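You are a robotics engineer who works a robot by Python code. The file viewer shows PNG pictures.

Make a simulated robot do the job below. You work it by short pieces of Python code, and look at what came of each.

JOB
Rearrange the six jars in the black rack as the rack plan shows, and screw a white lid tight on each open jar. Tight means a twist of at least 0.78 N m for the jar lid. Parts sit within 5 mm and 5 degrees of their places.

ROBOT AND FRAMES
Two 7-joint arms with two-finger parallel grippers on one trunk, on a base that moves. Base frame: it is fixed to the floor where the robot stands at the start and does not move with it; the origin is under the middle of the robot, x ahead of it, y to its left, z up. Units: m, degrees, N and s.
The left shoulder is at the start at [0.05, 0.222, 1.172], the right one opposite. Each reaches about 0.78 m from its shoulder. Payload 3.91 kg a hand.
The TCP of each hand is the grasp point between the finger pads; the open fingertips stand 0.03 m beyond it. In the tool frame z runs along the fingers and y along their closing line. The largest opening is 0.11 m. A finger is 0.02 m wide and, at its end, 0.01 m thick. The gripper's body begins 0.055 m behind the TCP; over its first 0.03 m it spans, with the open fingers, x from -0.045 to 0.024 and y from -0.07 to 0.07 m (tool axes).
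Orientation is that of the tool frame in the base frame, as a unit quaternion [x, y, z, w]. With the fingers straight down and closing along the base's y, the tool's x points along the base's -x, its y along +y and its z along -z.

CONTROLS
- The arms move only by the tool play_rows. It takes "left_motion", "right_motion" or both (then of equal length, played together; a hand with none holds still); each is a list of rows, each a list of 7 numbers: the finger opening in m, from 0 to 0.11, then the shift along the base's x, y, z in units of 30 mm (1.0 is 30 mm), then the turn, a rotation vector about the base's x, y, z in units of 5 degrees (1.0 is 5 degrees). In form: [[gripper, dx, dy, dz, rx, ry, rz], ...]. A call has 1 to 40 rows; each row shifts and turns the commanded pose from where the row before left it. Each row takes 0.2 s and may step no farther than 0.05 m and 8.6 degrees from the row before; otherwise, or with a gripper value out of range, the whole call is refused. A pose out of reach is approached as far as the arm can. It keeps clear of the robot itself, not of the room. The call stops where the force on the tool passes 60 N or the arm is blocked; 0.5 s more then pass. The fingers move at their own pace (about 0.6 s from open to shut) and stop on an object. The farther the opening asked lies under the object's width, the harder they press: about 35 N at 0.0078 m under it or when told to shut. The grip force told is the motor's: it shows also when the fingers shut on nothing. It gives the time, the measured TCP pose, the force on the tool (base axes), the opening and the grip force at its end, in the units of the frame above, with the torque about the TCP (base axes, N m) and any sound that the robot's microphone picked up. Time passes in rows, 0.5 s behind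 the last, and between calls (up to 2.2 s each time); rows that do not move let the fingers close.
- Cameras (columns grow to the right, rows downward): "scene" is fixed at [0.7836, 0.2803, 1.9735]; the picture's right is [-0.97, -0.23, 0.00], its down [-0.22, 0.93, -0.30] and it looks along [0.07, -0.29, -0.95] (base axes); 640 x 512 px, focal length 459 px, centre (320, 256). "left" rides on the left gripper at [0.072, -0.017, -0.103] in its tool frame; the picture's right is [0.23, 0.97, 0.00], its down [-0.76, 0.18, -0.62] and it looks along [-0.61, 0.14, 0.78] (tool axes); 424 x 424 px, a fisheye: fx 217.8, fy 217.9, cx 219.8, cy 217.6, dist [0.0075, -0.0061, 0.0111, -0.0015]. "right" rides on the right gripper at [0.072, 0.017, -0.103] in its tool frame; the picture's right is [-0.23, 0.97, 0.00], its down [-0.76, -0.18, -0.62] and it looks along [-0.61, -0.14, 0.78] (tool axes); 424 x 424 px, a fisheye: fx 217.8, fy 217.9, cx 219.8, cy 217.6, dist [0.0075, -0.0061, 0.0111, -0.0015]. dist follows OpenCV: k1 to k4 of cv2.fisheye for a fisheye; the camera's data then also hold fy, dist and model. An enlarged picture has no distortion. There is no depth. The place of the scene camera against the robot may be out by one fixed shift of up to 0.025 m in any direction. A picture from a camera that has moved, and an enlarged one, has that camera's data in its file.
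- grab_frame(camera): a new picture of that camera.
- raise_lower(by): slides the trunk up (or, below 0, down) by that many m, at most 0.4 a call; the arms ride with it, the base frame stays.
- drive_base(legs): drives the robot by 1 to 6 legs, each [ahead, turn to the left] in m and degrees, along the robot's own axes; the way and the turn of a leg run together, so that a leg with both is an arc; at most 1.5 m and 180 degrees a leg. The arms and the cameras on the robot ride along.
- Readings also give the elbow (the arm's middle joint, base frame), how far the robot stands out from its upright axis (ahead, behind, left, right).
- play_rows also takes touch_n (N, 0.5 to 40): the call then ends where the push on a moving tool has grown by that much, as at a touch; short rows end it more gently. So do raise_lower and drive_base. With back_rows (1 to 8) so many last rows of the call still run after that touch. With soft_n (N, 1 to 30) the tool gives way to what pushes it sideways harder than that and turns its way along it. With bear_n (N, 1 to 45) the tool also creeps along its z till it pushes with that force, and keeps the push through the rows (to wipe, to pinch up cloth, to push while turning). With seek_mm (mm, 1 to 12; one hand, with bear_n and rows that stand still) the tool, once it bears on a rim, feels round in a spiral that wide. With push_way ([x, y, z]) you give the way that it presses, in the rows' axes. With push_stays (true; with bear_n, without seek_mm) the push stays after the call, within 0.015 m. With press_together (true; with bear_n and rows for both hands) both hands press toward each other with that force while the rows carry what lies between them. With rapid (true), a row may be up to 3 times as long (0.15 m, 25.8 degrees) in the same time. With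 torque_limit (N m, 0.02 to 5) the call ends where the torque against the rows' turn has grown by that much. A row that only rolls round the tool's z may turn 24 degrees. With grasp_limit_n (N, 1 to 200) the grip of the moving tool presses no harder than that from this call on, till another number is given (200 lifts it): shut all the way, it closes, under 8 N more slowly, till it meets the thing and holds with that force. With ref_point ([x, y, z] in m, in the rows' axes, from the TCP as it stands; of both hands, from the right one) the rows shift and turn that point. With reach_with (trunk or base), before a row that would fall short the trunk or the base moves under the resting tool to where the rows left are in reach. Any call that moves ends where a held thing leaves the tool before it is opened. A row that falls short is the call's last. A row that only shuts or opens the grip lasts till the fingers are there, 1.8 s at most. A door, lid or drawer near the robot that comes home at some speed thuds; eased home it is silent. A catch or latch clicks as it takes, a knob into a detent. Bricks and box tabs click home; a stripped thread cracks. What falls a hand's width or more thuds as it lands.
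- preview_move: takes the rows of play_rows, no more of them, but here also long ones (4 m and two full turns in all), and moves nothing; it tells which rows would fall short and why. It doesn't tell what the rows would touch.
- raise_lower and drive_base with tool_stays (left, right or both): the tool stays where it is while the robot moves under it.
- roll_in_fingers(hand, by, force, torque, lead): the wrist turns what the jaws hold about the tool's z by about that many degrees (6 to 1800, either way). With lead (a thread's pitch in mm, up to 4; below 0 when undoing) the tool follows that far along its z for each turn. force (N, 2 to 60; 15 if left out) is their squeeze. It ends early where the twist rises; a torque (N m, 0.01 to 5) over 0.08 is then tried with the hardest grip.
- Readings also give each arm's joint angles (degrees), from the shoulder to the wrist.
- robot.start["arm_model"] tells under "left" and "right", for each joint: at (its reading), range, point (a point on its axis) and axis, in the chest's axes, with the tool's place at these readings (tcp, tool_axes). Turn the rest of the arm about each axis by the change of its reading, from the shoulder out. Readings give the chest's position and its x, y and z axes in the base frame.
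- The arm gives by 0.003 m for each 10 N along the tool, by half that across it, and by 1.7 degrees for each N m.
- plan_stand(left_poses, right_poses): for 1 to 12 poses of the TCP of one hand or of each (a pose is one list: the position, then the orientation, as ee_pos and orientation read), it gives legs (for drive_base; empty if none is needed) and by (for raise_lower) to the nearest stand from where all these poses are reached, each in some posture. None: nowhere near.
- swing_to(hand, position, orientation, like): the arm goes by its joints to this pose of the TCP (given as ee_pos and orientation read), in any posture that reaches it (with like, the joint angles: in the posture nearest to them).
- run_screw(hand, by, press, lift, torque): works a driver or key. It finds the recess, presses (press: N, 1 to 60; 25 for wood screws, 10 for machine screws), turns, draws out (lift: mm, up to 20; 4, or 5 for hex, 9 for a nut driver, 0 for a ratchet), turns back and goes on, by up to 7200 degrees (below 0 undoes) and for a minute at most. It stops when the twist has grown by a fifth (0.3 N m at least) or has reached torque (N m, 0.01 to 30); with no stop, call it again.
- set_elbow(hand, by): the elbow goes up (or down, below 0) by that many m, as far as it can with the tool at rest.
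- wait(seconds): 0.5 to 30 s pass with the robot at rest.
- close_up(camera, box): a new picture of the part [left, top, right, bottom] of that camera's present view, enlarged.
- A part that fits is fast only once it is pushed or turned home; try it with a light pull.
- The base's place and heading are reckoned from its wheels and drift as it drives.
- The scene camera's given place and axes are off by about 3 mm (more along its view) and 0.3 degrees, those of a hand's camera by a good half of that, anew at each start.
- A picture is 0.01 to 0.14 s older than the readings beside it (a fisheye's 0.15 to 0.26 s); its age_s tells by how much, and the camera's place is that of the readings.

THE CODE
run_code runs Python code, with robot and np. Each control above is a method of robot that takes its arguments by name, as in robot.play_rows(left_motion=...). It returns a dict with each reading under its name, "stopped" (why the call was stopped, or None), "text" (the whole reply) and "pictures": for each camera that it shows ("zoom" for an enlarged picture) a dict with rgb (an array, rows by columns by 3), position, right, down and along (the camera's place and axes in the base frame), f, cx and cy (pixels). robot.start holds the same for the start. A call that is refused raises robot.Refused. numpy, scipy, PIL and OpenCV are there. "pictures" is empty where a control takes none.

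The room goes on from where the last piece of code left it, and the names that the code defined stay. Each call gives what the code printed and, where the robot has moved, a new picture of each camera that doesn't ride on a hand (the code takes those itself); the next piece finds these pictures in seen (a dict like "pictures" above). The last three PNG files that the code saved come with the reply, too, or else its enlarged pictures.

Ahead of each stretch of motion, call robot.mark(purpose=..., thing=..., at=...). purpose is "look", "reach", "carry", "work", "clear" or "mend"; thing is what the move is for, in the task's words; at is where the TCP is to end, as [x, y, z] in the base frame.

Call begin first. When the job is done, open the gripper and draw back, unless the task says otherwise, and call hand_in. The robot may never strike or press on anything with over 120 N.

Request:
begin()

```text
The code runs in /workdir/runs/start0.
clock: 0.0
left_ee_pos: [0.3661, 0.1685, 1.2268]
left_orientation: [0.0, 1.0, -0.001, 0.0]
left_wrist_force: [-0.5, 0.8, -0.8]
left_wrist_torque: [0.01, -0.04, 0.0]
left_finger_gap: 0.1101
left_finger_force: 0.0
left_joint angles: [120.4, 41.5, -80.6, 101.1, -59.8, 112.8, -112.1]
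left_elbow: [0.252, 0.4045, 1.2971]
right_ee_pos: [0.4118, -0.1815, 1.1211]
right_orientation: [0.0, 1.0, -0.001, 0.0]
right_wrist_force: [0.8, 0.0, 0.4]
right_wrist_torque: [0.0, -0.02, 0.0]
right_finger_gap: 0.1099
right_finger_force: 0.0
right_joint angles: [101.9, 44.4, -78.4, 104.6, -76.3, 106.9, -116.9]
right_elbow: [0.2707, -0.4165, 1.2211]
trunk travel left (down, up): [-0.414, 0.068]
robot x, y, heading: [0.0032, 0.0015, 0.1]
stands out: [0.458, 0.293, 0.47, 0.482]
chest position: [-0.0006, 0.0008, 1.1724]
chest axes: [[1.0, 0.0, 0.0], [0.0, 1.0, 0.0], [0.0, 0.0, 1.0]]
at 0 s; pictures: scene
```

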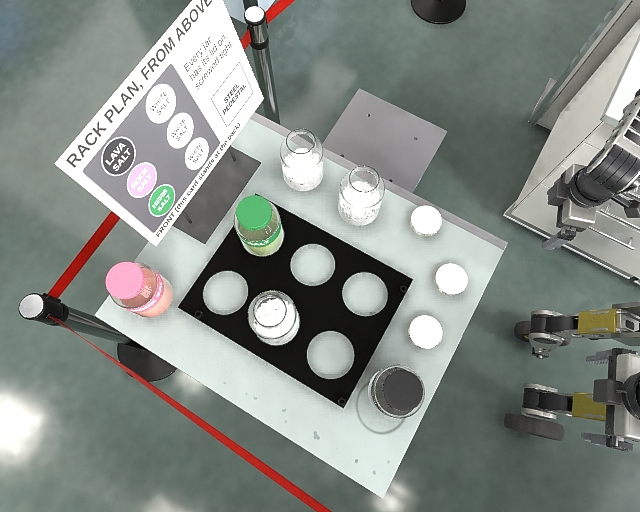

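```python
import json
from PIL import Image
s=robot.start
print(s.keys())
for k,v in s.items():
    if k not in('pictures','text'): print(k,v)
p=s['pictures']['scene']
print({k:v for k,v in p.items() if k!='rgb'})
r=robot.close_up(camera='scene',box=[40,0,290,250])
Image.fromarray(r['pictures']['zoom']['rgb']).save('card.png')
print({k:v for k,v in r['pictures']['zoom'].items() if k!='rgb'}, r['pictures']['zoom']['rgb'].shape)
r=robot.close_up(camera='scene',box=[90,90,520,500])
Image.fromarray(r['pictures']['zoom']['rgb']).save('table.png')
```

```text
dict_keys(['stopped', 'text', 'clock', 'left_ee_pos', 'left_orientation', 'left_wrist_force', 'left_wrist_torque', 'left_finger_gap', 'left_finger_force', 'left_joint angles', 'left_elbow', 'right_ee_pos', 'right_orientation', 'right_wrist_force', 'right_wrist_torque', 'right_finger_gap', 'right_finger_force', 'right_joint angles', 'right_elbow', 'trunk travel left (down, up)', 'robot x, y, heading', 'stands out', 'chest position', 'chest axes', 'pictures', 'arm_model'])
stopped None
clock 0.0
left_ee_pos [0.3661, 0.1685, 1.2268]
left_orientation [0.0, 1.0, -0.001, 0.0]
left_wrist_force [-0.5, 0.8, -0.8]
left_wrist_torque [0.01, -0.04, 0.0]
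left_finger_gap 0.1101
left_finger_force 0.0
left_joint angles [120.4, 41.5, -80.6, 101.1, -59.8, 112.8, -112.1]
left_elbow [0.252, 0.4045, 1.2971]
right_ee_pos [0.4118, -0.1815, 1.1211]
right_orientation [0.0, 1.0, -0.001, 0.0]
right_wrist_force [0.8, 0.0, 0.4]
right_wrist_torque [0.0, -0.02, 0.0]
right_finger_gap 0.1099
right_finger_force 0.0
right_joint angles [101.9, 44.4, -78.4, 104.6, -76.3, 106.9, -116.9]
right_elbow [0.2707, -0.4165, 1.2211]
trunk travel left (down, up) [-0.414, 0.068]
robot x, y, heading [0.0032, 0.0015, 0.1]
stands out [0.458, 0.293, 0.47, 0.482]
chest position [-0.0006, 0.0008, 1.1724]
chest axes [[1.0, 0.0, 0.0], [0.0, 1.0, 0.0], [0.0, 0.0, 1.0]]
arm_model {'left': {'at': [120.42, 41.45, -80.64, 101.09, -59.79, 112.82, -112.11], 'range': [[-66.0, 170.0], [-23.0, 147.0], [-147.0, 147.0], [2.0, 144.0], [-164.0, 164.0], [-115.0, 115.0], [-172.0, 172.0]], 'point': [[0.05, 0.1578, 0.0], [0.05, 0.2222, 0.0], [0.1077, 0.2813, 0.0339], [0.252, 0.4045, 0.1223], [0.2985, 0.336, 0.1675], [0.3666, 0.1689, 0.2437], [0.3666, 0.1688, 0.1887]], 'axis': [[0.0, -1.0, 0.0], [-0.5063, 0.0, 0.8624], [-0.6464, -0.662, -0.3795], [0.5924, -0.1219, -0.7964], [-0.3477, 0.853, -0.3892], [0.9261, 0.3772, -0.0007], [0.0001, 0.0016, 1.0]], 'slides': [False, False, False, False, False, False, False], 'tcp': [0.3666, 0.1686, 0.0537], 'tool_axes': [[-1.0, -0.0008, 0.0001], [-0.0008, 1.0, -0.0016], [-0.0001, -0.0016, -1.0]]}, 'right': {'at': [101.85, 44.39, -78.37, 104.6, -76.25, 106.87, -116.86], 'range': [[-66.0, 170.0], [-23.0, 147.0], [-147.0, 147.0], [2.0, 144.0], [-164.0, 164.0], [-115.0, 115.0], [-172.0, 172.0]], 'point': [[0.05, -0.1578, 0.0], [0.05, -0.2222, 0.0], [0.1124, -0.2847, 0.0131], [0.2707, -0.4164, 0.0504], [0.3273, -0.3478, 0.0817], [0.412, -0.1806, 0.1385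], [0.412, -0.1806, 0.0835]], 'axis': [[0.0, -1.0, 0.0], [0.2054, 0.0, -0.9787], [0.6993, -0.6996, 0.1467], [-0.3392, -0.1441, 0.9296], [0.4325, 0.8537, 0.2901], [-0.8921, 0.4519, 0.0002], [-0.0002, 0.0, -1.0]], 'slides': [False, False, False, False, False, False, False], 'tcp': [0.4119, -0.1806, -0.0515], 'tool_axes': [[-1.0, 0.0001, 0.0002], [0.0001, 1.0, 0.0], [-0.0002, 0.0, -1.0]]}}
{'position': array([0.7836, 0.2803, 1.9735]), 'right': array([-0.9739, -0.2269,  0.    ]), 'down': array([-0.2164,  0.9289, -0.3005]), 'along': array([ 0.0682, -0.2927, -0.9538]), 'f': 459.0, 'cx': 320.0, 'cy': 256.0, 'age_s': 0.105}
{'position': array([0.7836, 0.2803, 1.9735]), 'right': array([-0.9739, -0.2269,  0.    ]), 'down': array([-0.2164,  0.9289, -0.3005]), 'along': array([ 0.0682, -0.2927, -0.9538]), 'f': 940.0, 'cx': 637.4, 'cy': 524.3, 'age_s': 0.105} (512, 640, 3)
at 0 s; pictures: card.png, table.png
```

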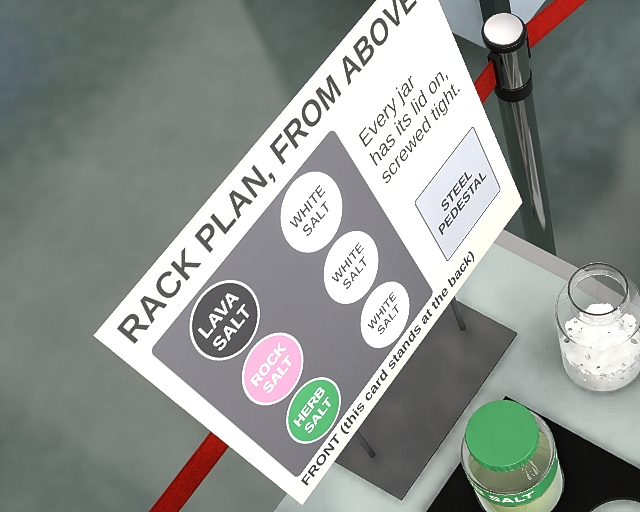

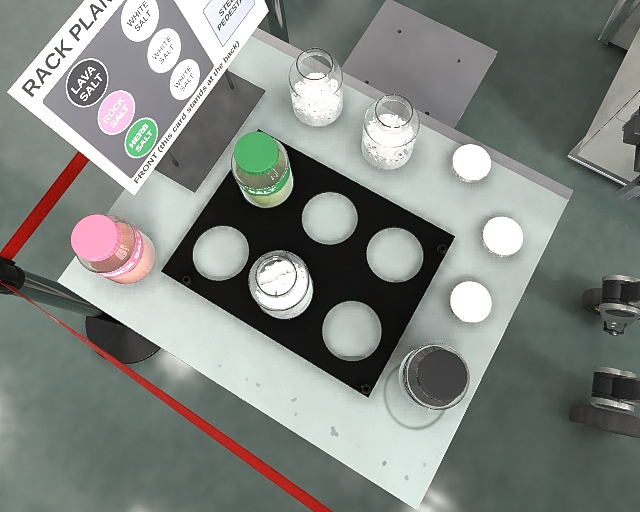

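```python
pl=robot.grab_frame(camera='left')['pictures']['left']
pr=robot.grab_frame(camera='right')['pictures']['right']
print({k:v for k,v in pl.items() if k!='rgb'})
print({k:v for k,v in pr.items() if k!='rgb'})
Image.fromarray(pl['rgb']).resize((848,848),Image.LANCZOS).save('l.png')
Image.fromarray(pr['rgb']).resize((848,848),Image.LANCZOS).save('r.png')
Image.fromarray(p['rgb']).resize((1280,1024),Image.LANCZOS).save('s.png')
pl0,pr0=pl,pr
```

```text
{'position': array([0.2942, 0.1515, 1.3295]), 'right': array([-0.2293,  0.9734, -0.0027]), 'down': array([0.7607, 0.1809, 0.6234]), 'along': array([ 0.6073,  0.1409, -0.7819]), 'f': 217.8, 'cx': 219.8, 'cy': 217.6, 'fy': 217.9, 'dist': array([ 0.0075, -0.0061,  0.0111, -0.0015]), 'model': 'fisheye', 'age_s': 0.178}
{'position': array([ 0.3403, -0.1636,  1.2231]), 'right': array([0.2285, 0.9735, 0.0015]), 'down': array([ 0.7612, -0.1797,  0.6232]), 'along': array([ 0.6069, -0.1412, -0.7821]), 'f': 217.8, 'cx': 219.8, 'cy': 217.6, 'fy': 217.9, 'dist': array([ 0.0075, -0.0061,  0.0111, -0.0015]), 'model': 'fisheye', 'age_s': 0.164}
at 0 s; pictures: l.png, r.png, s.png
```

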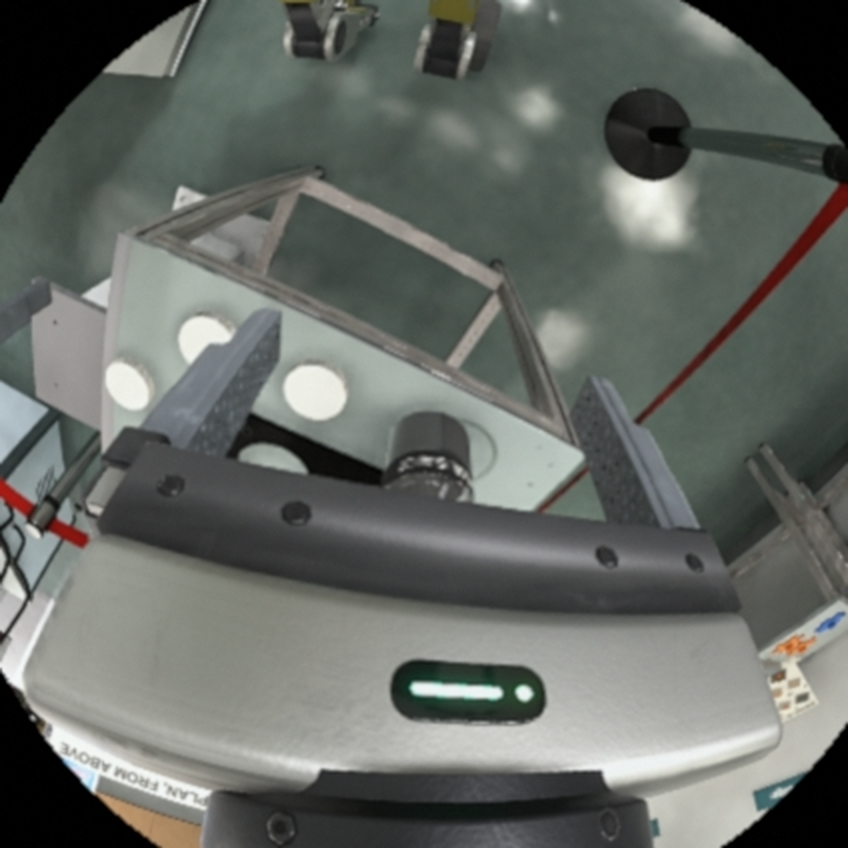

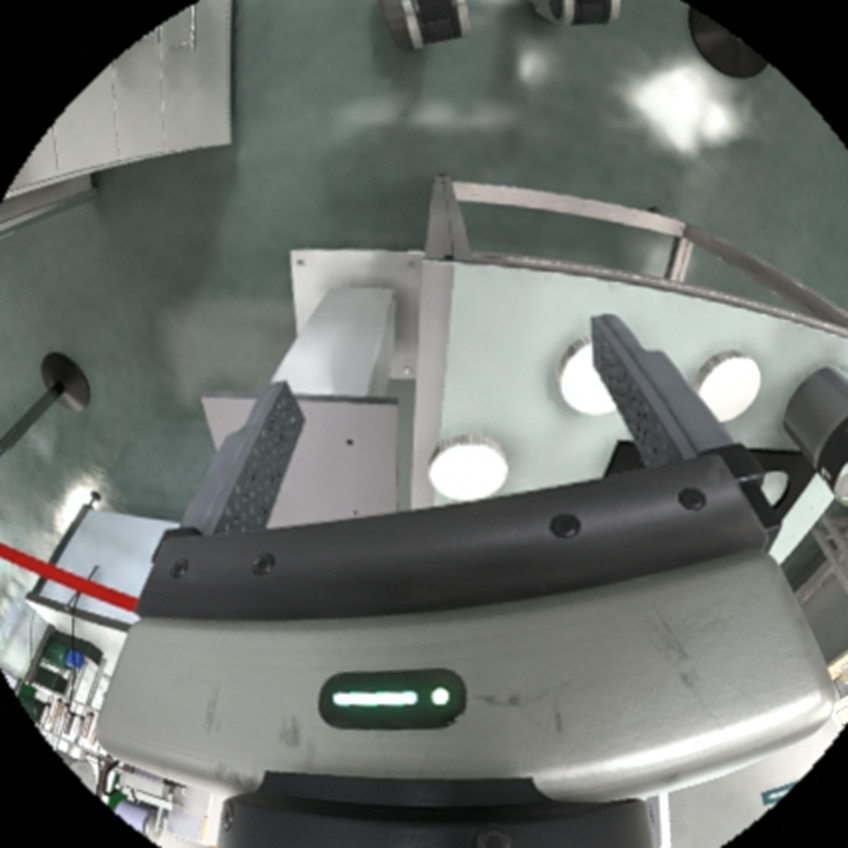

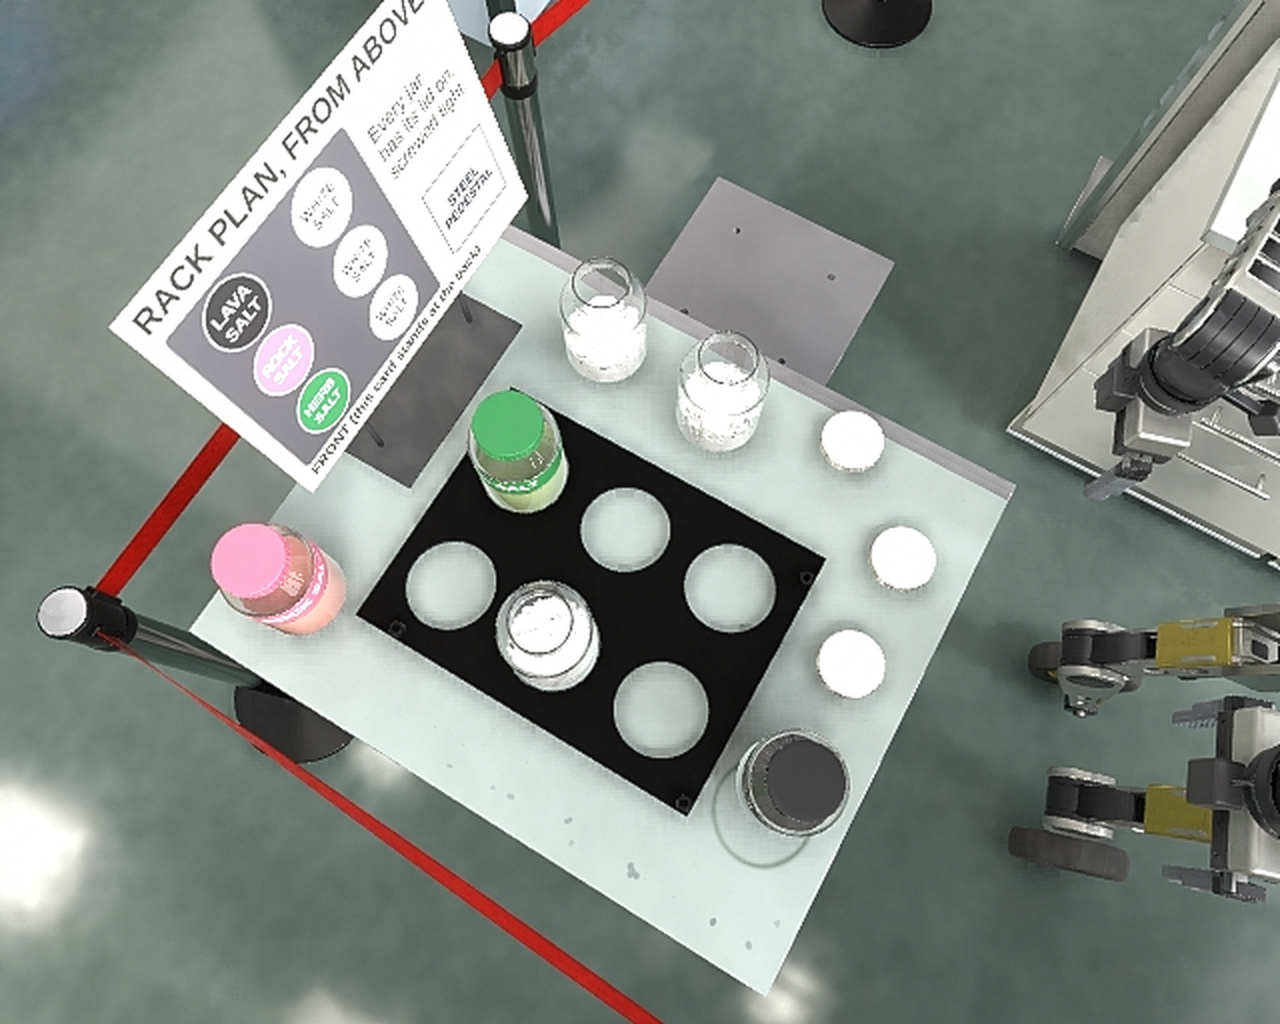

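```python
import cv2
from scipy.spatial.transform import Rotation as Rot
from scipy.optimize import least_squares
from PIL import ImageDraw
def ray(c,u,v):
    if c.get('model')=='fisheye':
        x=(u-c['cx'])/c['f']; y=(v-c['cy'])/c['fy']
        td=np.hypot(x,y); k=c['dist']; t=td
        for _ in range(20):
            f=t*(1+k[0]*t**2+k[1]*t**4+k[2]*t**6+k[3]*t**8)-td
            df=1+3*k[0]*t**2+5*k[1]*t**4+7*k[2]*t**6+9*k[3]*t**8
            t-=f/df
        sc=np.sin(t)/max(td,1e-9)
        d=x*sc*c['right']+y*sc*c['down']+np.cos(t)*c['along']
    else:
        d=(u-c['cx'])/c['f']*c['right']+(v-c['cy'])/c.get('fy',c['f'])*c['down']+c['along']
    return np.array(c['position'],float),d/np.linalg.norm(d)
def proj(c,P):
    P=np.atleast_2d(P)-c['position']
    M=np.linalg.inv(np.array([c['right'],c['down'],c['along']]).T)
    Q=P@M.T
    x,y,z=Q.T
    if c.get('model')=='fisheye':
        r=np.hypot(x,y); t=np.arctan2(r,z); k=c['dist']
        td=t*(1+k[0]*t**2+k[1]*t**4+k[2]*t**6+k[3]*t**8)
        return np.stack([c['cx']+c['f']*td*x/np.maximum(r,1e-9),c['cy']+c['fy']*td*y/np.maximum(r,1e-9)],1)
    return np.stack([c['cx']+c['f']*x/z,c['cy']+c.get('fy',c['f'])*y/z],1)
def onz(c,u,v,z):
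    o,d=ray(c,u,v); return o+d*(z-o[2])/d[2]
def tri(rs):
    A=np.zeros((3,3));b=np.zeros(3)
    for o,d in rs:
        M=np.eye(3)-np.outer(d,d);A+=M;b+=M@o
    X=np.linalg.solve(A,b)
    return X,[float(np.linalg.norm(np.cross(X-o,d))) for o,d in rs]
def zoom(cam,box,name=None):
    z=robot.close_up(camera=cam,box=[int(b) for b in box])['pictures']['zoom']
    if name: Image.fromarray(z['rgb']).save(name)
    return z
np.set_printoptions(precision=4,suppress=True)
S0=p
print(tri([ray(pl0,60,117),ray(pr0,211.5,130)]),tri([ray(pl0,60,117),ray(pr0,211.5,130),ray(S0,507,243.5)]))
print(tri([ray(pl0,63.5,192.5),ray(pr0,234,236)]),tri([ray(pl0,63.5,192.5),ray(pr0,234,236),ray(S0,426.5,219.5)]))
print(tri([ray(pl0,157.5,196),ray(pr0,365,194)]),tri([ray(pl0,157.5,196),ray(pr0,365,194),ray(S0,425.5,331.5)]))
print(tri([ray(pl0,292,228.5),ray(S0,383,498)]))
zs1=zoom('scene',[380,190,540,360],'a.png')
zl1=zoom('left',[40,100,200,230],'b.png')
zr1=zoom('right',[200,115,400,265],'c.png')
for z in (zs1,zl1,zr1): print({k:v for k,v in z.items() if k!='rgb'},z['rgb'].shape)
```

```text
(array([ 0.4279, -0.1963,  0.8938]), [0.0012909552831171628, 0.0012909552831172567]) (array([ 0.4226, -0.1889,  0.9049]), [0.0034235184435915584, 0.00637046396384312, 0.006443880254133741])
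(array([ 0.633 , -0.2031,  0.9114]), [0.0005586744516500619, 0.0005586744516501702]) (array([ 0.6257, -0.1984,  0.9182]), [0.0017582514293204069, 0.004038985041476347, 0.003215909685086449])
(array([0.5889, 0.0702, 0.9126]), [5.5806202904988724e-05, 5.580620290499666e-05]) (array([0.5853, 0.0725, 0.9151]), [0.002194917063940177, 0.004339668093802436, 0.006189768601467249])
(array([0.6143, 0.4338, 0.9036]), [0.006879737082822337, 0.0068797370828223])
{'position': array([0.7836, 0.2803, 1.9735]), 'right': array([-0.9739, -0.2269,  0.    ]), 'down': array([-0.2164,  0.9289, -0.3005]), 'along': array([ 0.0682, -0.2927, -0.9538]), 'f': 1382.3, 'cx': -101.6, 'cy': 198.8, 'age_s': 0.105} (512, 640, 3)
{'position': array([0.2942, 0.1515, 1.3295]), 'right': array([-0.2293,  0.9734, -0.0027]), 'down': array([0.7607, 0.1809, 0.6234]), 'along': array([ 0.6073,  0.1409, -0.7819]), 'f': 369.7, 'cx': 457.6, 'cy': 347.7, 'age_s': 0.178} (424, 424, 3)
{'position': array([ 0.3403, -0.1636,  1.2231]), 'right': array([0.2285, 0.9735, 0.0015]), 'down': array([ 0.7612, -0.1797,  0.6232]), 'along': array([ 0.6069, -0.1412, -0.7821]), 'f': 326.9, 'cx': 31.9, 'cy': 275.9, 'age_s': 0.164} (424, 424, 3)
at 0 s; pictures: a.png, b.png, c.png
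```

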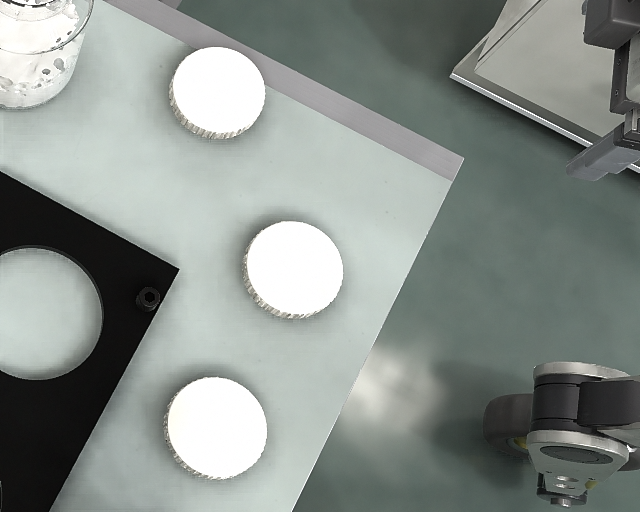

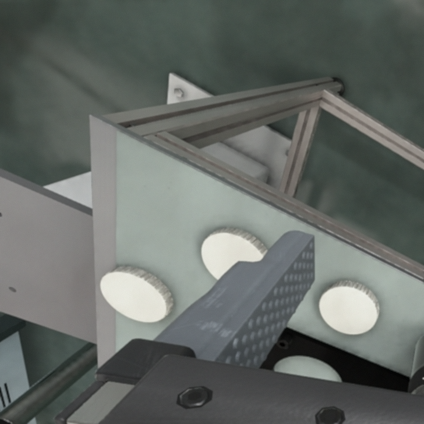

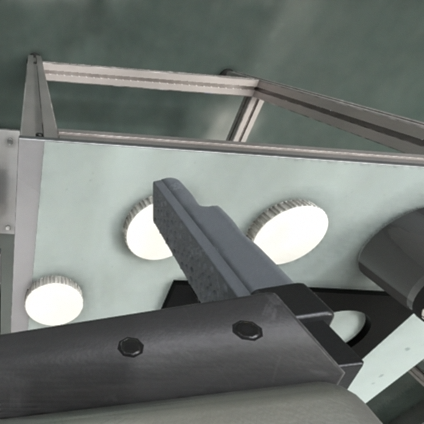

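```python
Z={}
def zc(cam,u,v,h): return zoom(cam,[u-h,v-h,u+h,v+h])
items={'pink':(139,289),'green':(259,226),'wA':(274,318),'wB':(302,160),'wC':(362,195),'lava':(396,392)}
for k,(u,v) in items.items(): Z[k]=zc('scene',u,v,42)
def sheet(ims,name,nc=2):
    h,w=ims[0].shape[:2]; nr=(len(ims)+nc-1)//nc
    S=np.zeros((nr*h,nc*w,3),np.uint8)
    for i,m in enumerate(ims): S[(i//nc)*h:(i//nc)*h+m.shape[0],(i%nc)*w:(i%nc)*w+m.shape[1]]=m
    Image.fromarray(S).save(name)
sheet([Z[k]['rgb'] for k in ('pink','green','wA','lava')],'a.png')
sheet([Z[k]['rgb'] for k in ('wB','wC')],'b.png')
Z['lf']=zc('scene',590,400,50); Z['rf']=zc('scene',570,215,45)
sheet([Z[k]['rgb'] for k in ('lf','rf')],'c.png')
```

```text
at 0 s; pictures: a.png, b.png, c.png
```

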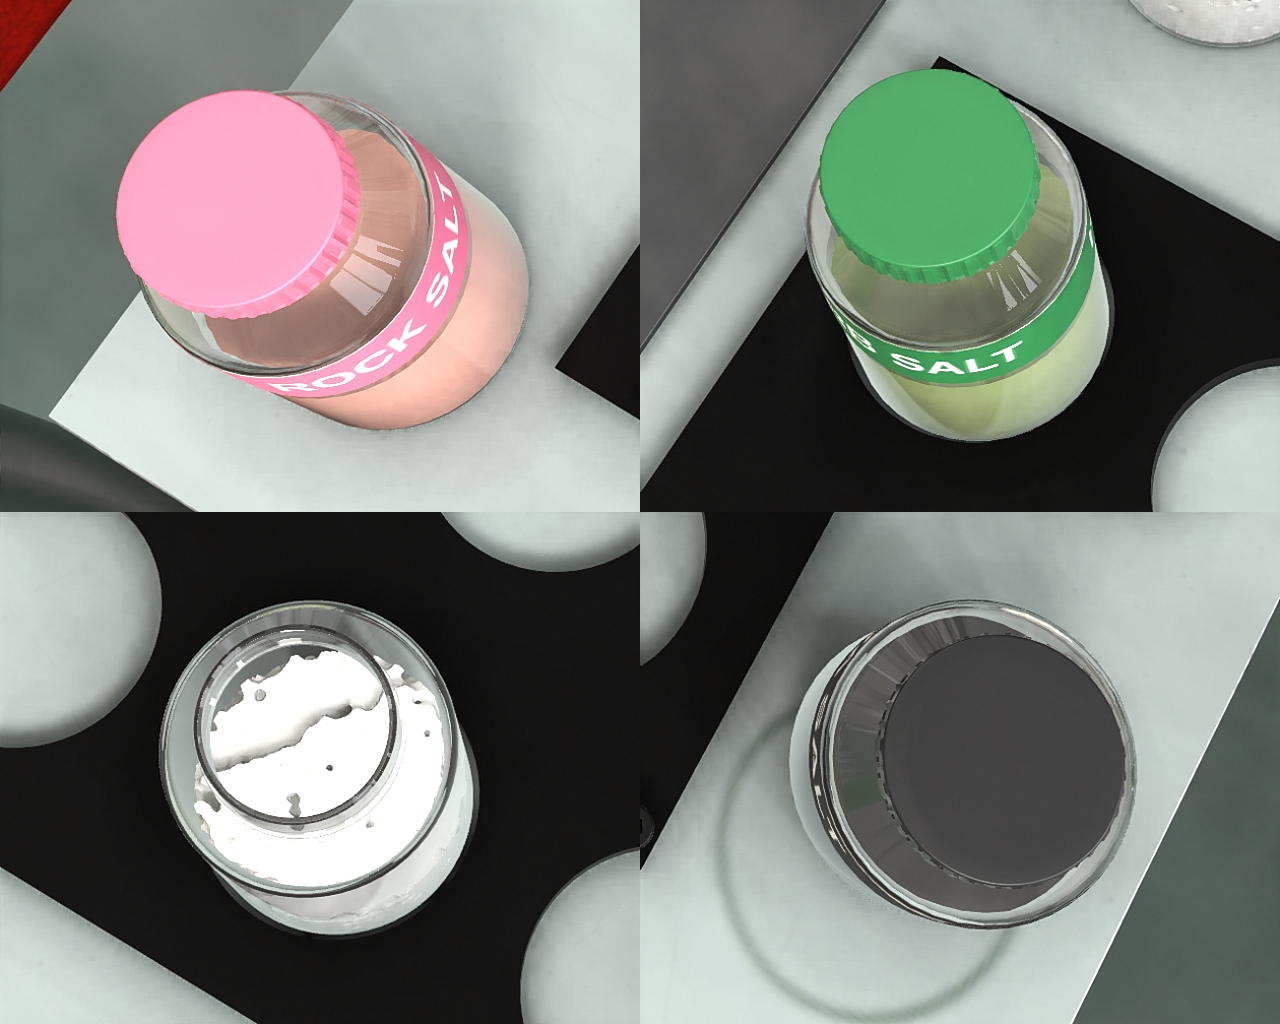

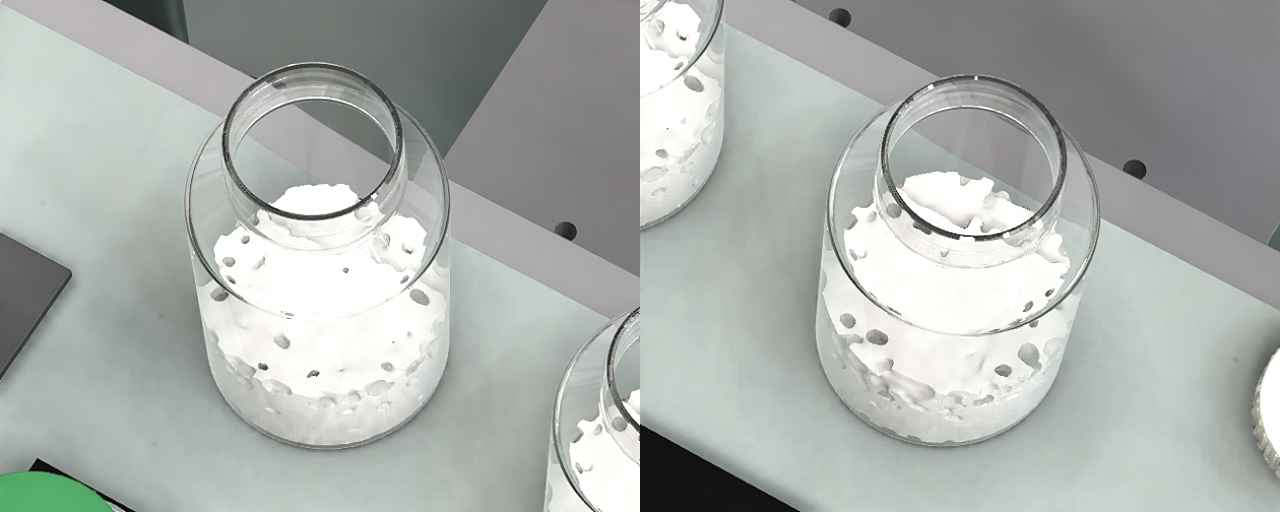

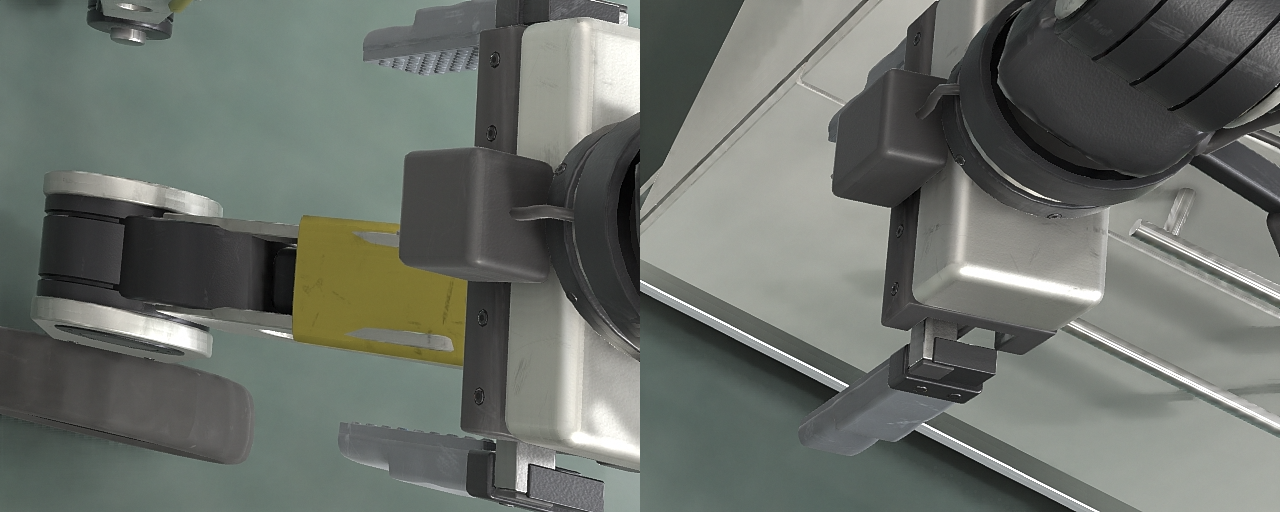

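```python
lidpx={'L1':(426.5,220),'L2':(451.5,278.5),'L3':(425.5,331.5)}
for k,(u,v) in lidpx.items(): Z[k]=zc('scene',u,v,42)
Z['L1l']=zc('left',64,192,35); Z['L2l']=zc('left',103,170,35); Z['L3l']=zc('left',157,196,35)
Z['L1r']=zc('right',234,235,35); Z['L2r']=zc('right',297,188,35); Z['L3r']=zc('right',365,194,35)
sheet([Z[k]['rgb'][:,110:534] for k in ('L1','L2','L3')],'a.png',3)
sheet([Z[k]['rgb'] for k in ('L1l','L2l','L3l','L1r','L2r','L3r')],'b.png',3)
Z['lavl']=zc('left',214,228,35); Z['lavr']=zc('right',400,215,24)
Z['cl']=zc('left',62,120,35); Z['cr']=zc('right',215,130,35); Z['c2l']=zc('left',290,228,35)
sheet([Z[k]['rgb'] for k in ('lavl','lavr','c2l','cl','cr')],'c.png',3)
```

```text
at 0 s; pictures: a.png, b.png, c.png
```

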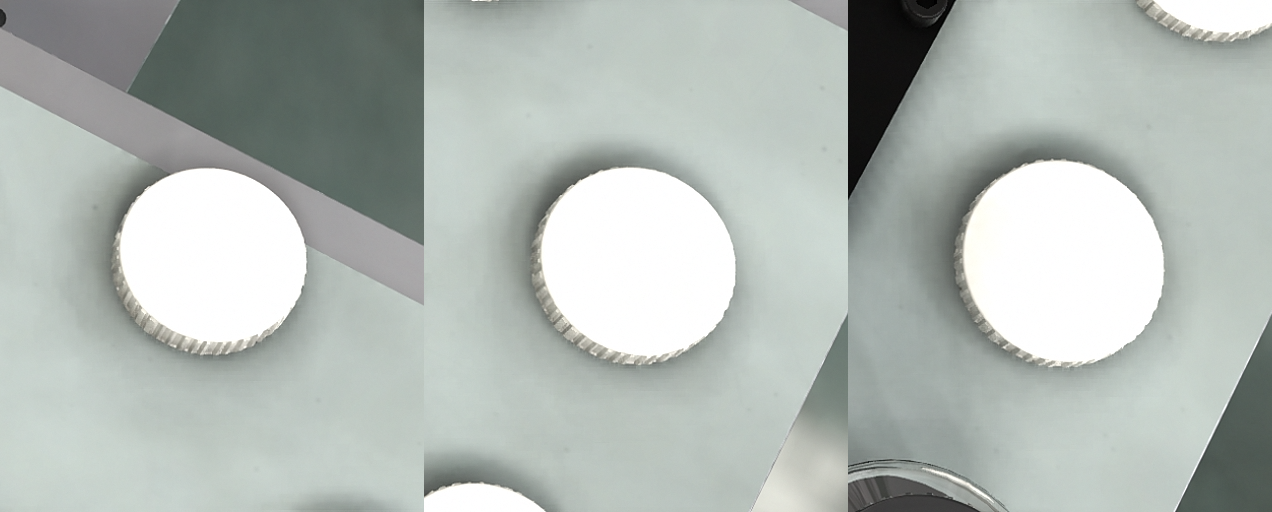

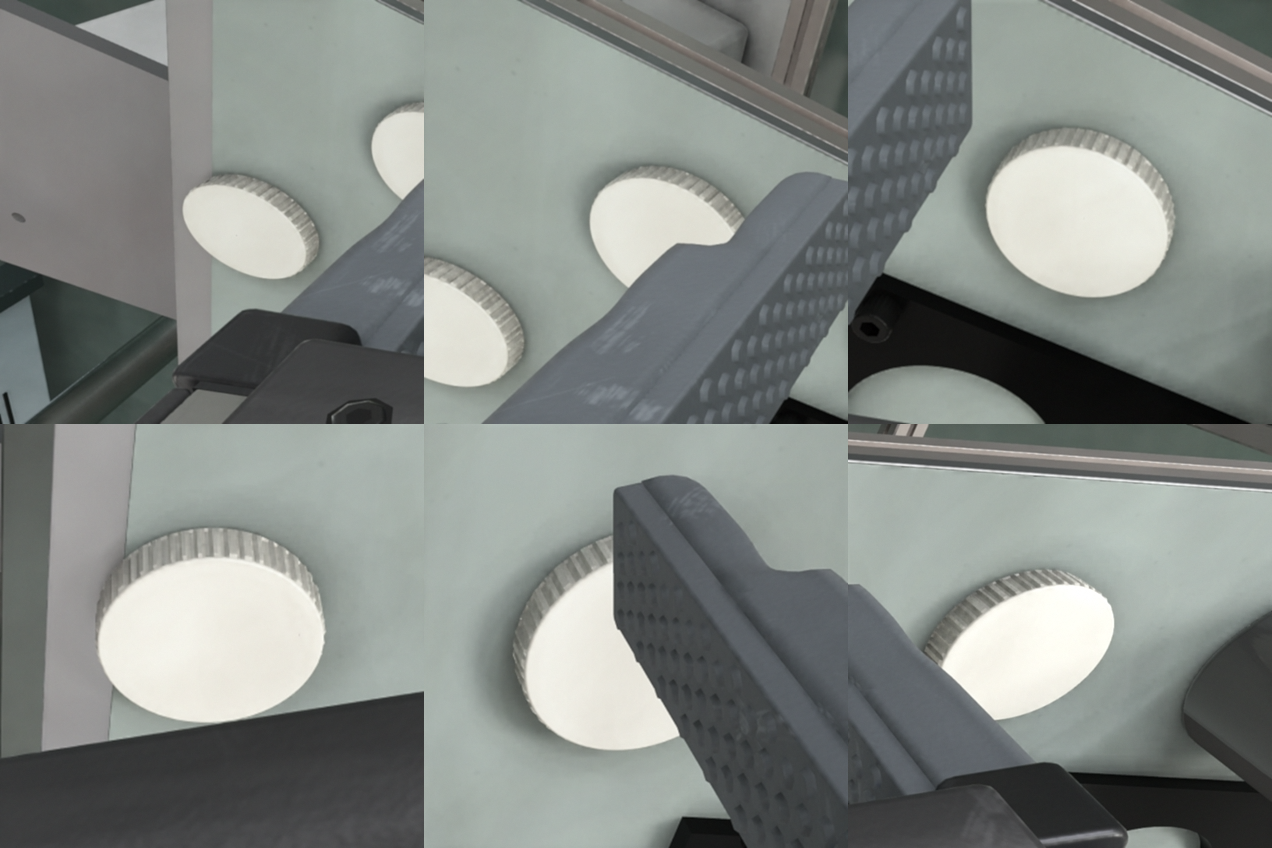

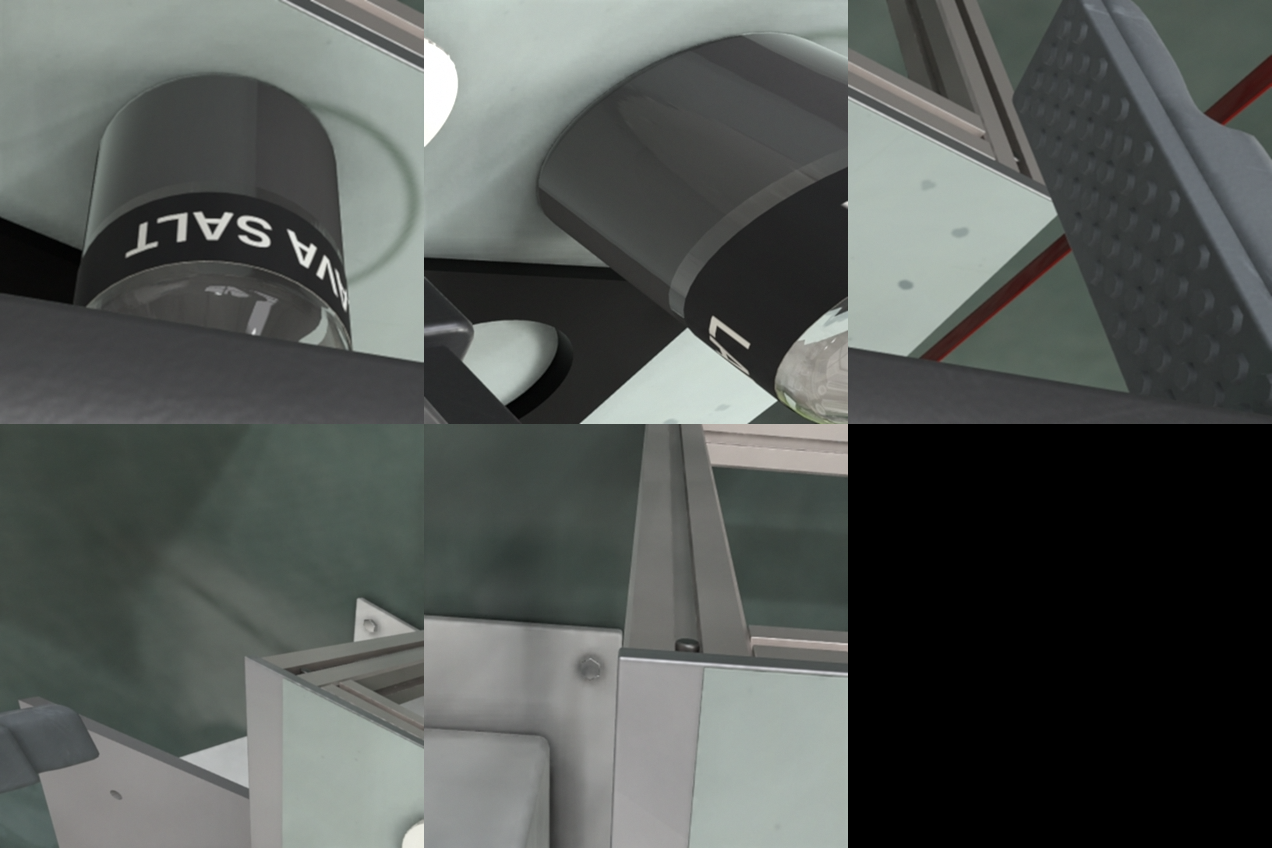

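```python
def blob(c,seed,thr=None,test=None):
    g=c['rgb'].astype(float)
    m=(g.min(2)>thr) if test is None else test(g)
    m=cv2.morphologyEx(m.astype(np.uint8),cv2.MORPH_OPEN,cv2.getStructuringElement(cv2.MORPH_ELLIPSE,(9,9)))
    n,lab=cv2.connectedComponents(m)
    l=lab[int(seed[1]),int(seed[0])]
    assert l>0
    cs,_=cv2.findContours((lab==l).astype(np.uint8),cv2.RETR_EXTERNAL,cv2.CHAIN_APPROX_NONE)
    return max(cs,key=len)[:,0,:].astype(float)
def rays(c,pts):
    pts=np.array(pts,float)
    if c.get('model')=='fisheye': return np.array([ray(c,*q)[1] for q in pts])
    D=((pts[:,0]-c['cx'])/c['f'])[:,None]*c['right']+((pts[:,1]-c['cy'])/c['f'])[:,None]*c['down']+c['along']
    return D/np.linalg.norm(D,axis=1)[:,None]
def plane(c,pts,z,sh=np.zeros(3)):
    D=rays(c,pts);o=c['position']+sh
    return o+D*((z-o[2])/D[:,2])[:,None]
def circ(P,fs=0.0004):
    c0=P[:,:2].mean(0);r0=np.linalg.norm(P[:,:2]-c0,axis=1).mean()
    f=lambda x:np.linalg.norm(P[:,:2]-x[:2],axis=1)-x[2]
    best=None
    rng=np.random.default_rng(0)
    for _ in range(200):
        q=P[rng.choice(len(P),3,replace=False),:2]
        A=2*(q[1:]-q[0]);b=(q[1:]**2).sum(1)-(q[0]**2).sum()
        if abs(np.linalg.det(A))<1e-9: continue
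        cc=np.linalg.solve(A,b);x=np.r_[cc,np.linalg.norm(q[0]-cc)]
        n=(abs(f(x))<fs).sum()
        if best is None or n>best[0]: best=(n,x)
    s=least_squares(f,best[1],loss='cauchy',f_scale=fs/2)
    return s.x,abs(f(s.x))<fs*1.5
seeds={'L1':(320,256,245),'L2':(320,256,245),'L3':(320,256,235),'L1l':(245,230,205),'L2l':(220,215,205),'L3l':(230,220,205),'L1r':(210,215,205),'L2r':(170,250,205),'L3r':(190,220,205)}
LE={}
for k,(u,v,t) in seeds.items():
    pts=blob(Z[k],(u,v),t)
    x,inl=circ(plane(Z[k],pts,0.912))
    LE[k]=pts[inl]
    print(k,x,inl.mean())
def res(x):
    out=[]
    for k,pts in LE.items():
        i=int(k[1])-1
        P=plane(Z[k],pts,x[6],x[8:11] if len(k)==2 else np.zeros(3))
        out.append((np.linalg.norm(P[:,:2]-x[2*i:2*i+2],axis=1)-x[7])/np.sqrt(len(pts)))
    return np.concatenate(out)*1000
s_=least_squares(res,[.63,-.2,.55,-.06,.59,.07,.912,.038,0,0,0])
print(s_.x,s_.cost)
```

```text
L1 [ 0.6231 -0.1978  0.0376] 0.986328125
L2 [ 0.5404 -0.0614  0.0376] 0.996316758747698
L3 [0.5802 0.0772 0.0375] 0.9947643979057592
L1l [ 0.6345 -0.203   0.0351] 0.470404984423676
L2l [ 0.5525 -0.0686  0.0374] 0.672566371681416
L3l [0.5914 0.0701 0.0374] 0.84
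L1r [ 0.6362 -0.2028  0.0376] 0.9697508896797153
L2r [ 0.5536 -0.0673  0.0373] 0.639412997903564
L3r [0.593  0.0715 0.0374] 0.8628428927680798
[ 0.6342 -0.2022  0.552  -0.0676  0.5912  0.0703  0.9135  0.0371  0.0093
 -0.0091 -0.0089] 3.0772986426222397
at 0 s; pictures: none, as the robot has not moved
```

```python
pts=blob(Z['L1l'],(245,230),215); x,inl=circ(plane(Z['L1l'],pts,0.912),0.0008); print(x,inl.mean()); LE['L1l']=pts[inl]
s_=least_squares(res,[.63,-.2,.55,-.06,.59,.07,.912,.038,0,0,0]); print(s_.x,s_.cost)
SH=np.array([0.0115,-0.007,0.0])
# finger tips check
def draw(c,polys,sh=np.zeros(3),scale=1):
    im=Image.fromarray(c['rgb'])
    if scale!=1: im=im.resize((im.width*scale,im.height*scale),Image.LANCZOS)
    d=ImageDraw.Draw(im)
    for P in polys:
        q=(proj(c,np.array(P)-sh)+0.5)*scale-0.5
        for a in q: d.ellipse([a[0]-.7,a[1]-.7,a[0]+.7,a[1]+.7],fill=(255,0,0))
    return np.array(im)
def ring(x,y,z,r,n=60):
    a=np.linspace(0,2*np.pi,n,endpoint=False);return np.stack([x+r*np.cos(a),y+r*np.sin(a),np.full(n,z)],1)
holepx={'BL':(226,293),'FL':(330,355),'MR':(313,265),'FR':(365,294)}
HP={}
for k,(u,v) in holepx.items():
    Z[k]=zc('scene',u,v,42); HP[k]=blob(Z[k],(320,256),80)
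    for zz in (0.895,0.907):
        x,inl=circ(plane(Z[k],HP[k],zz,SH),0.0003); print(k,zz,x,inl.mean())
sheet([np.clip((Z[k]['rgb']/255.)**0.5*255,0,255).astype(np.uint8) for k in holepx],'a.png')
tips=lambda P:[[P[0]+a,P[1]+b,P[2]-0.03] for a in(-.01,.01) for b in(-.065,-.055,.055,.065)]
sheet([draw(Z['lf'],[tips(s['left_ee_pos'])],SH),draw(Z['rf'],[tips(s['right_ee_pos'])],SH)],'b.png')
print(tri([ray(Z['cl'],246,657-424),ray(Z['cr'],619-424,657-424)]),tri([ray(Z['cl'],283,679-424),ray(Z['cr'],704-424,668-424)]))
print(plane(zs1,[(463,158),(452,181)],0.895,SH))
print(plane(S0,[(507,243.5),(383,498),(95.5,315)],0.895,SH))
```

```text
Traceback (most recent call last):
  File "code7", line 2, in <module>
    pts=blob(Z['L1l'],(245,230),215); x,inl=circ(plane(Z['L1l'],pts,0.912),0.0008); print(x,inl.mean()); LE['L1l']=pts[inl]
  File "code6", line 8, in blob
    assert l>0
           ^^^
AssertionError
at 0 s; pictures: none, as the robot has not moved
```

```python
print(Z['L1l']['rgb'][230,245],Z['L1l']['rgb'][100,300])
pts=blob(Z['L1l'],(245,230),test=lambda g:g[...,0]>200); x,inl=circ(plane(Z['L1l'],pts,0.912),0.0008); print(x,inl.mean()); LE['L1l']=pts[inl]
s_=least_squares(res,[.63,-.2,.55,-.06,.59,.07,.912,.038,0,0,0]); print(s_.x,s_.cost)
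SH=np.array([0.0115,-0.007,0.0])
def draw(c,polys,sh=np.zeros(3),scale=1):
    im=Image.fromarray(c['rgb'])
    if scale!=1: im=im.resize((im.width*scale,im.height*scale),Image.LANCZOS)
    d=ImageDraw.Draw(im)
    for P in polys:
        q=(proj(c,np.array(P)-sh)+0.5)*scale-0.5
        for a in q: d.ellipse([a[0]-.7,a[1]-.7,a[0]+.7,a[1]+.7],fill=(255,0,0))
    return np.array(im)
def ring(x,y,z,r,n=60):
    a=np.linspace(0,2*np.pi,n,endpoint=False);return np.stack([x+r*np.cos(a),y+r*np.sin(a),np.full(n,z)],1)
holepx={'BL':(226,293),'FL':(330,355),'MR':(313,265),'FR':(365,294)}
HP={}
for k,(u,v) in holepx.items():
    Z[k]=zc('scene',u,v,42); HP[k]=blob(Z[k],(320,256),80)
    for zz in (0.895,0.907):
        x,inl=circ(plane(Z[k],HP[k],zz,SH),0.0003); print(k,zz,x,inl.mean())
sheet([np.clip((Z[k]['rgb']/255.)**0.5*255,0,255).astype(np.uint8) for k in holepx],'a.png')
tips=lambda P:[[P[0]+a,P[1]+b,P[2]-0.03] for a in(-.01,.01) for b in(-.065,-.055,.055,.065)]
sheet([draw(Z['lf'],[tips(s['left_ee_pos'])],SH),draw(Z['rf'],[tips(s['right_ee_pos'])],SH)],'b.png')
print(tri([ray(Z['cl'],246,657-424),ray(Z['cr'],619-424,657-424)]),tri([ray(Z['cl'],283,679-424),ray(Z['cr'],704-424,668-424)]))
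print(plane(zs1,[(463,158),(452,181)],0.895,SH))
print(plane(S0,[(507,243.5),(383,498),(95.5,315)],0.895,SH))
```

```text
[220 220 211] [153 162 155]
[ 0.6354 -0.2045  0.0372] 0.9966777408637874
[ 0.634  -0.2027  0.5518 -0.0674  0.591   0.0703  0.9139  0.0373  0.0095
 -0.0084 -0.0059] 0.6555047668894648
BL 0.895 [1.0724 0.0829 0.0532] 0.6080729166666666
BL 0.907 [1.0693 0.0851 0.0526] 0.6106770833333334
FL 0.895 [0.7946 0.1693 0.0542] 0.7166866746698679
FL 0.907 [0.7946 0.1705 0.0536] 0.7178871548619448
MR 0.895 [ 0.8849 -0.0322  0.0533] 0.6370967741935484
MR 0.907 [ 0.8839 -0.0288  0.0528] 0.6384408602150538
FR 0.895 [0.7462 0.0106 0.0534] 0.6924066924066924
FR 0.907 [0.7467 0.0135 0.0528] 0.6975546975546976
(array([ 0.4264, -0.1965,  0.8959]), [0.0003817702907837122, 0.00038177029078387265]) (array([ 0.4344, -0.1732,  0.8986]), [0.0002156071421527578, 0.0002156071421527599])
[[ 0.4262 -0.1978  0.895 ]
 [ 0.4329 -0.1758  0.895 ]]
[[ 0.4271 -0.1948  0.895 ]
 [ 0.621   0.4342  0.895 ]
 [ 1.3566  0.2056  0.895 ]]
at 0 s; pictures: a.png, b.png
```

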